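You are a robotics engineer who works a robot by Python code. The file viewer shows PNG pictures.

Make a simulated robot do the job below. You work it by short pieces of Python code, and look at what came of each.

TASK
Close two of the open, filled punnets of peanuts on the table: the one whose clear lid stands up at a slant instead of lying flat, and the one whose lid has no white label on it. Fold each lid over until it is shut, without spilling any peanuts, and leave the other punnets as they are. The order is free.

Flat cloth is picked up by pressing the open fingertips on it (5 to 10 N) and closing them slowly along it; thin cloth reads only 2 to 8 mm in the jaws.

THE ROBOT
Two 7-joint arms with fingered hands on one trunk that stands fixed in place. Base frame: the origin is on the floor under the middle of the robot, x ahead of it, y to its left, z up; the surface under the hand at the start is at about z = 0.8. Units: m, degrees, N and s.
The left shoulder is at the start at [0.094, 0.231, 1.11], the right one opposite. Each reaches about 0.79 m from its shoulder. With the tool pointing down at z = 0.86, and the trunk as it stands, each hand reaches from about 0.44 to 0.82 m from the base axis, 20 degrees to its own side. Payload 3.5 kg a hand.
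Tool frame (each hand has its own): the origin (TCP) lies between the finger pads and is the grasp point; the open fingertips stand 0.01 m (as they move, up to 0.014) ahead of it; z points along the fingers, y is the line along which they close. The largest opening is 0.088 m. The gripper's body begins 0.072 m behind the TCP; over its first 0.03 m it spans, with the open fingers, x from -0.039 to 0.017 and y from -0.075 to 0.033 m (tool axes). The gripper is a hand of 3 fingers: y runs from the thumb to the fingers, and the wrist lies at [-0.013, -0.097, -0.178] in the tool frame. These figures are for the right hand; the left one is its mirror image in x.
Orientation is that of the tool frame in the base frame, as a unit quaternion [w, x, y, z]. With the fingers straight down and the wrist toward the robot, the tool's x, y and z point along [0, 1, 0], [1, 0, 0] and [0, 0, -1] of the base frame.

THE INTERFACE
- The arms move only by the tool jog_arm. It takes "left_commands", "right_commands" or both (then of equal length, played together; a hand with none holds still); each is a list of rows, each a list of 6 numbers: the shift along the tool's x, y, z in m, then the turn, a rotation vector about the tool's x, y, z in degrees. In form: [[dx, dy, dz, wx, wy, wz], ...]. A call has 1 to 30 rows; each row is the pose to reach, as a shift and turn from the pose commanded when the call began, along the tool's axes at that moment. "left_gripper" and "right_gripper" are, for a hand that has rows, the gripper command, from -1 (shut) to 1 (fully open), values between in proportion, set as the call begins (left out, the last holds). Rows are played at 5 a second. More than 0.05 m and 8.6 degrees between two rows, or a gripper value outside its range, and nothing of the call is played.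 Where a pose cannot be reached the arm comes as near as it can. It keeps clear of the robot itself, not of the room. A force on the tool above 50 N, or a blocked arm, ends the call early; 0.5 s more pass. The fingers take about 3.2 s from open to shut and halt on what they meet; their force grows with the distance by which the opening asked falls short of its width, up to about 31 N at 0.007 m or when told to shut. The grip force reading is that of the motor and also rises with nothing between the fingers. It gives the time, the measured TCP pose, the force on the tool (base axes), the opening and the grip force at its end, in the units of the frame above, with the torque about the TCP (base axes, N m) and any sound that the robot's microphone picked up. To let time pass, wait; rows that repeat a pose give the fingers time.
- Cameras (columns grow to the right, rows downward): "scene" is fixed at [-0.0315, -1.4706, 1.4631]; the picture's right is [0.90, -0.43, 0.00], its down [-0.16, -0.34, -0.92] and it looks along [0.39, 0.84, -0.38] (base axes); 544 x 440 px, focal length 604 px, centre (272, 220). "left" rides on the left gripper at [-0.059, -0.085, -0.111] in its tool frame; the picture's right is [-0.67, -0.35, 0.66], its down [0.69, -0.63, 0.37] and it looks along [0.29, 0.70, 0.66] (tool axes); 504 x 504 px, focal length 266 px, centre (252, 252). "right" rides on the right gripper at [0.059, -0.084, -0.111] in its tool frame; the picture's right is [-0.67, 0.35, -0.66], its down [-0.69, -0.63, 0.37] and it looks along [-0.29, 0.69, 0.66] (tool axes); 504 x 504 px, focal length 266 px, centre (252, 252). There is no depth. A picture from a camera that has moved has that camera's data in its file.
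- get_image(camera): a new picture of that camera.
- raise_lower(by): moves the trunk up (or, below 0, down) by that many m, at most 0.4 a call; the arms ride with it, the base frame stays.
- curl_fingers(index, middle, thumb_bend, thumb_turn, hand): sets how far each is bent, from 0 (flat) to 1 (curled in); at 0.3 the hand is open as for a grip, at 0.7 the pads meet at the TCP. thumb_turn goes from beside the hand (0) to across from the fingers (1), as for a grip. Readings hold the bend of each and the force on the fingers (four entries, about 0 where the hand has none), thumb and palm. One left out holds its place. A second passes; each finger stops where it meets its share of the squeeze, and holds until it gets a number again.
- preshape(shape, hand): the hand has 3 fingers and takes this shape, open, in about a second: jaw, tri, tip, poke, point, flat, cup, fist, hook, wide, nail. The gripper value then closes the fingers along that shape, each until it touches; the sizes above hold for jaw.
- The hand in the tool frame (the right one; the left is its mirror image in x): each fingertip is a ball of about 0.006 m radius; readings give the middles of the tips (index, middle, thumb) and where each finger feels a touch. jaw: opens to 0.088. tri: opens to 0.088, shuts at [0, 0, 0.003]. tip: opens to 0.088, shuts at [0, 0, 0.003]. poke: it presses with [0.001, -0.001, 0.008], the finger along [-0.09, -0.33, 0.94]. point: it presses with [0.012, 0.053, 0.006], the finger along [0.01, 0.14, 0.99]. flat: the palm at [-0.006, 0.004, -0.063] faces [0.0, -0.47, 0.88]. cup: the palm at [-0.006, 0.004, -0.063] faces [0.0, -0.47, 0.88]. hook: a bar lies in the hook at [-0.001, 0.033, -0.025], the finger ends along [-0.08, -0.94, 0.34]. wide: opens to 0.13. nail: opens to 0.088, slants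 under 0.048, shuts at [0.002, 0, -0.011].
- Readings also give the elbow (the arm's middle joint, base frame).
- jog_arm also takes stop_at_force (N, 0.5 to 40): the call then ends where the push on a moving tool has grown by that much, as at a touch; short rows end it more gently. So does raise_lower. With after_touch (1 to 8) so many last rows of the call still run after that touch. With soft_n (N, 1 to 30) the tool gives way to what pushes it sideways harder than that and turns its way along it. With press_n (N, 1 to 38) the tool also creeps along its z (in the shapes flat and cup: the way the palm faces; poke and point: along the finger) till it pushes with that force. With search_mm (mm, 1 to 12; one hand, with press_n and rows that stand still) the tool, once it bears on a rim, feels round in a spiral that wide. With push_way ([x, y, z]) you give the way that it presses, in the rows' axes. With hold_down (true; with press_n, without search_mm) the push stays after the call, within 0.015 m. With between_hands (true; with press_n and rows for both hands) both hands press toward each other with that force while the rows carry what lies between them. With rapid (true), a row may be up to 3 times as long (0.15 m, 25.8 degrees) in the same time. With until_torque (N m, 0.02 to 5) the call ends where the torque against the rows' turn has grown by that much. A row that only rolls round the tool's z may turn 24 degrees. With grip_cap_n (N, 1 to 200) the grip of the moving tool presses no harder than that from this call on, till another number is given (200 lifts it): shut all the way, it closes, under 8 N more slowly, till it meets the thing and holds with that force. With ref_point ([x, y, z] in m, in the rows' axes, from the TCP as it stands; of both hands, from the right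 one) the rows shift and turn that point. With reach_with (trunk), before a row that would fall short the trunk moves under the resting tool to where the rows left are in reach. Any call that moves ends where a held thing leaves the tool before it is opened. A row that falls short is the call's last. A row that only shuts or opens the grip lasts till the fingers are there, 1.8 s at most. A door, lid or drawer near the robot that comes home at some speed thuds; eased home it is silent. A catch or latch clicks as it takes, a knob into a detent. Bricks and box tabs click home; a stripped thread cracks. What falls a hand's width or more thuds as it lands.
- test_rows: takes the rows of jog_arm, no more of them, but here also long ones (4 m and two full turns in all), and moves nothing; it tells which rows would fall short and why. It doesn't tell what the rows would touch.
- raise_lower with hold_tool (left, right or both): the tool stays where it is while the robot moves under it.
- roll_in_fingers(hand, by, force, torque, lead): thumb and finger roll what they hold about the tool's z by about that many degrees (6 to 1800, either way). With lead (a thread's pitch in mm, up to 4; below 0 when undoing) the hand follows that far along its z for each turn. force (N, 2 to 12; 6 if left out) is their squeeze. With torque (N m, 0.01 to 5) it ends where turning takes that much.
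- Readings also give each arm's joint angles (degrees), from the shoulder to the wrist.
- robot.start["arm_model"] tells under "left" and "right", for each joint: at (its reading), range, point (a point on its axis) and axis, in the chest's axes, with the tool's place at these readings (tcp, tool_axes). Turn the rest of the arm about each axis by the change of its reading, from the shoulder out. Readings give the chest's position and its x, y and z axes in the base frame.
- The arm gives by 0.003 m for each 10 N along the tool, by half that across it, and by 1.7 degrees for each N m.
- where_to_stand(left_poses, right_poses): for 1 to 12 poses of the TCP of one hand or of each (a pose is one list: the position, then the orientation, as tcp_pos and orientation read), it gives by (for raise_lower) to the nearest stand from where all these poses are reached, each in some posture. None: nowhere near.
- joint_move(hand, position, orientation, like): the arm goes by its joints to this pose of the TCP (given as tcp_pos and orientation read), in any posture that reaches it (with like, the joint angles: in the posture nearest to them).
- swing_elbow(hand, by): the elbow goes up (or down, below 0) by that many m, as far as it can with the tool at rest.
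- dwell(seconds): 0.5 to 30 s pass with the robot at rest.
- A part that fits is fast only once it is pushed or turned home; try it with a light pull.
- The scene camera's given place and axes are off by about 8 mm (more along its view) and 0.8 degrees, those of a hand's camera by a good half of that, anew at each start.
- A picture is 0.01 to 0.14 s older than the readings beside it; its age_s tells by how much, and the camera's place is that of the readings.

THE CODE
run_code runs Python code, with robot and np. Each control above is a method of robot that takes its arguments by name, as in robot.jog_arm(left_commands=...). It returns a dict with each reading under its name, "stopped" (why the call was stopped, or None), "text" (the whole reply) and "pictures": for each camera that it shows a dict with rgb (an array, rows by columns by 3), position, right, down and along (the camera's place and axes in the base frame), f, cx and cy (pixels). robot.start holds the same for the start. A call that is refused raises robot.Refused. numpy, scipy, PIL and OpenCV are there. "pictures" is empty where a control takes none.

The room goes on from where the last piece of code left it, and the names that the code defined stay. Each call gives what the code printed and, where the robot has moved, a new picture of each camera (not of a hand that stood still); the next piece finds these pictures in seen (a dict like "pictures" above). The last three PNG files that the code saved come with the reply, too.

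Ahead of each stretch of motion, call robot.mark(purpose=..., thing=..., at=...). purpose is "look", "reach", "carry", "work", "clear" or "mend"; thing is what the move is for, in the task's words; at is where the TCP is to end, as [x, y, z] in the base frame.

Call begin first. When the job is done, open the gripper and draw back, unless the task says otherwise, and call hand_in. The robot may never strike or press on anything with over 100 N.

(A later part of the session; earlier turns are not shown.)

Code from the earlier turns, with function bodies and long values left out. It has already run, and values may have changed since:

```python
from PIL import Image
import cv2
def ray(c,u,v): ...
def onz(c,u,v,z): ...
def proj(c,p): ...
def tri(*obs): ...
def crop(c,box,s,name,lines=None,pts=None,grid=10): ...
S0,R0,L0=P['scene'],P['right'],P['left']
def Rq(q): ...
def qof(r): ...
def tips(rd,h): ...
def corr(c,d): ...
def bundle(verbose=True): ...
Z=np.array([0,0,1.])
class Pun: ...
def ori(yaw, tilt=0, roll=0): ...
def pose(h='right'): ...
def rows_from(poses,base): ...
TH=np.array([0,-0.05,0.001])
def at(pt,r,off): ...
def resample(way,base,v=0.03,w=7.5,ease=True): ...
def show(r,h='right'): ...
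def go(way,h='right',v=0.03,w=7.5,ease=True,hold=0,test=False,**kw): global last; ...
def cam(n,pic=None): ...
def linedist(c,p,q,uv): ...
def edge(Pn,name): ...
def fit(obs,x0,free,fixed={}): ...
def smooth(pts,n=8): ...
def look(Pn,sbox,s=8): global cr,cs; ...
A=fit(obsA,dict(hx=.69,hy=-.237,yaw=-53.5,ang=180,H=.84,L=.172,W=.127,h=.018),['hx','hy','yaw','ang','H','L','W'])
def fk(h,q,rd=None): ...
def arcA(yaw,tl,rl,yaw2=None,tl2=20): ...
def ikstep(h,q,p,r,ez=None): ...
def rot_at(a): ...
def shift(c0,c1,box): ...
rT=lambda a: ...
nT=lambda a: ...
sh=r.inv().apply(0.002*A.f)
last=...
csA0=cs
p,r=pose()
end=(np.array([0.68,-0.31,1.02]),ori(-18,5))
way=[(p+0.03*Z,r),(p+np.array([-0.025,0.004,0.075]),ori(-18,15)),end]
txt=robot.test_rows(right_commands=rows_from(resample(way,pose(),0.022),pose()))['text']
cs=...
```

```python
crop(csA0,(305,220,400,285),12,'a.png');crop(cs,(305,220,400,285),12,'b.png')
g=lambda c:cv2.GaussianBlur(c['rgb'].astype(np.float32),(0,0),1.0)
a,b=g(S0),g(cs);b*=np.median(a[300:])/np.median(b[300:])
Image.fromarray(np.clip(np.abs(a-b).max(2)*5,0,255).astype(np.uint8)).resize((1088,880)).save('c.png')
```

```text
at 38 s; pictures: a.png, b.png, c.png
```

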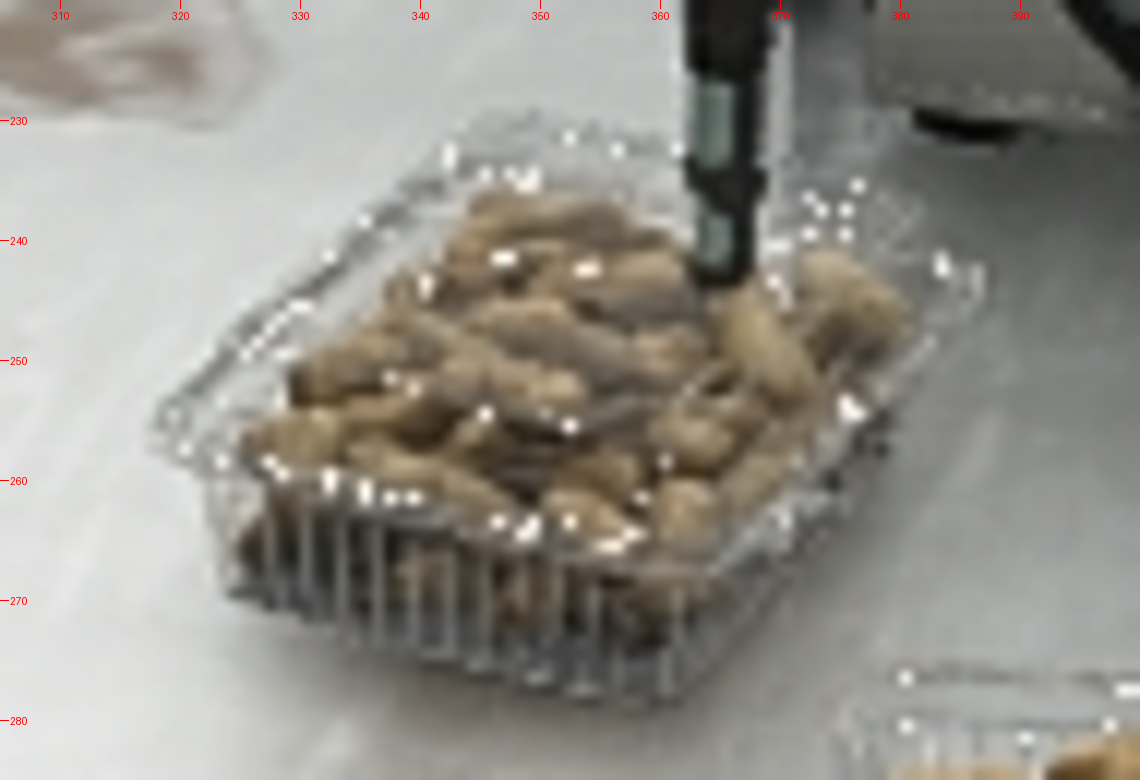

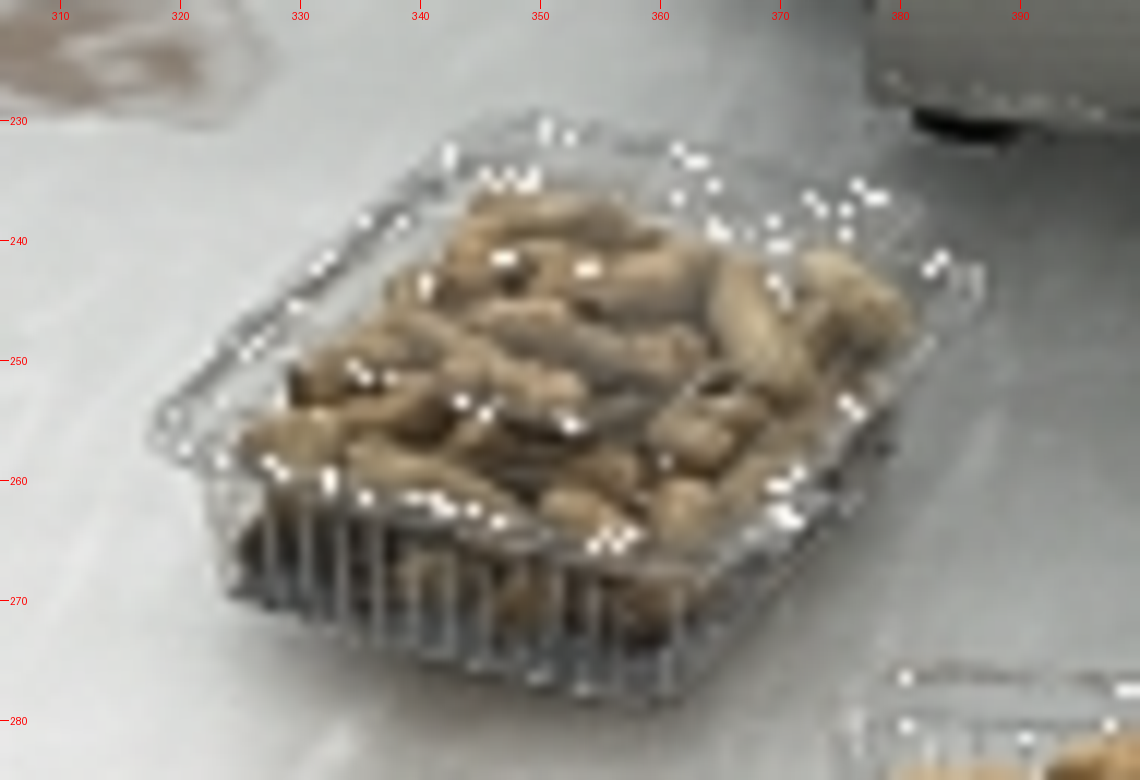

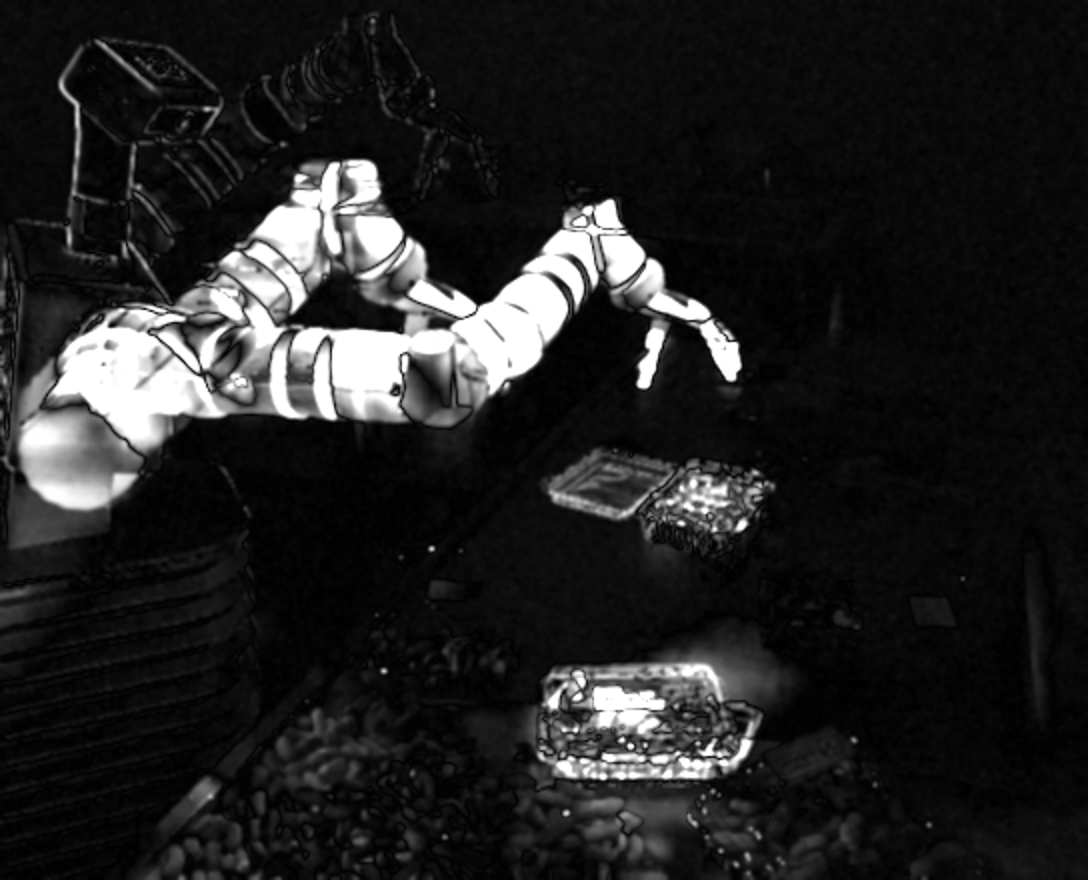

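Request:
hand_in()

```text
Handed in.
```

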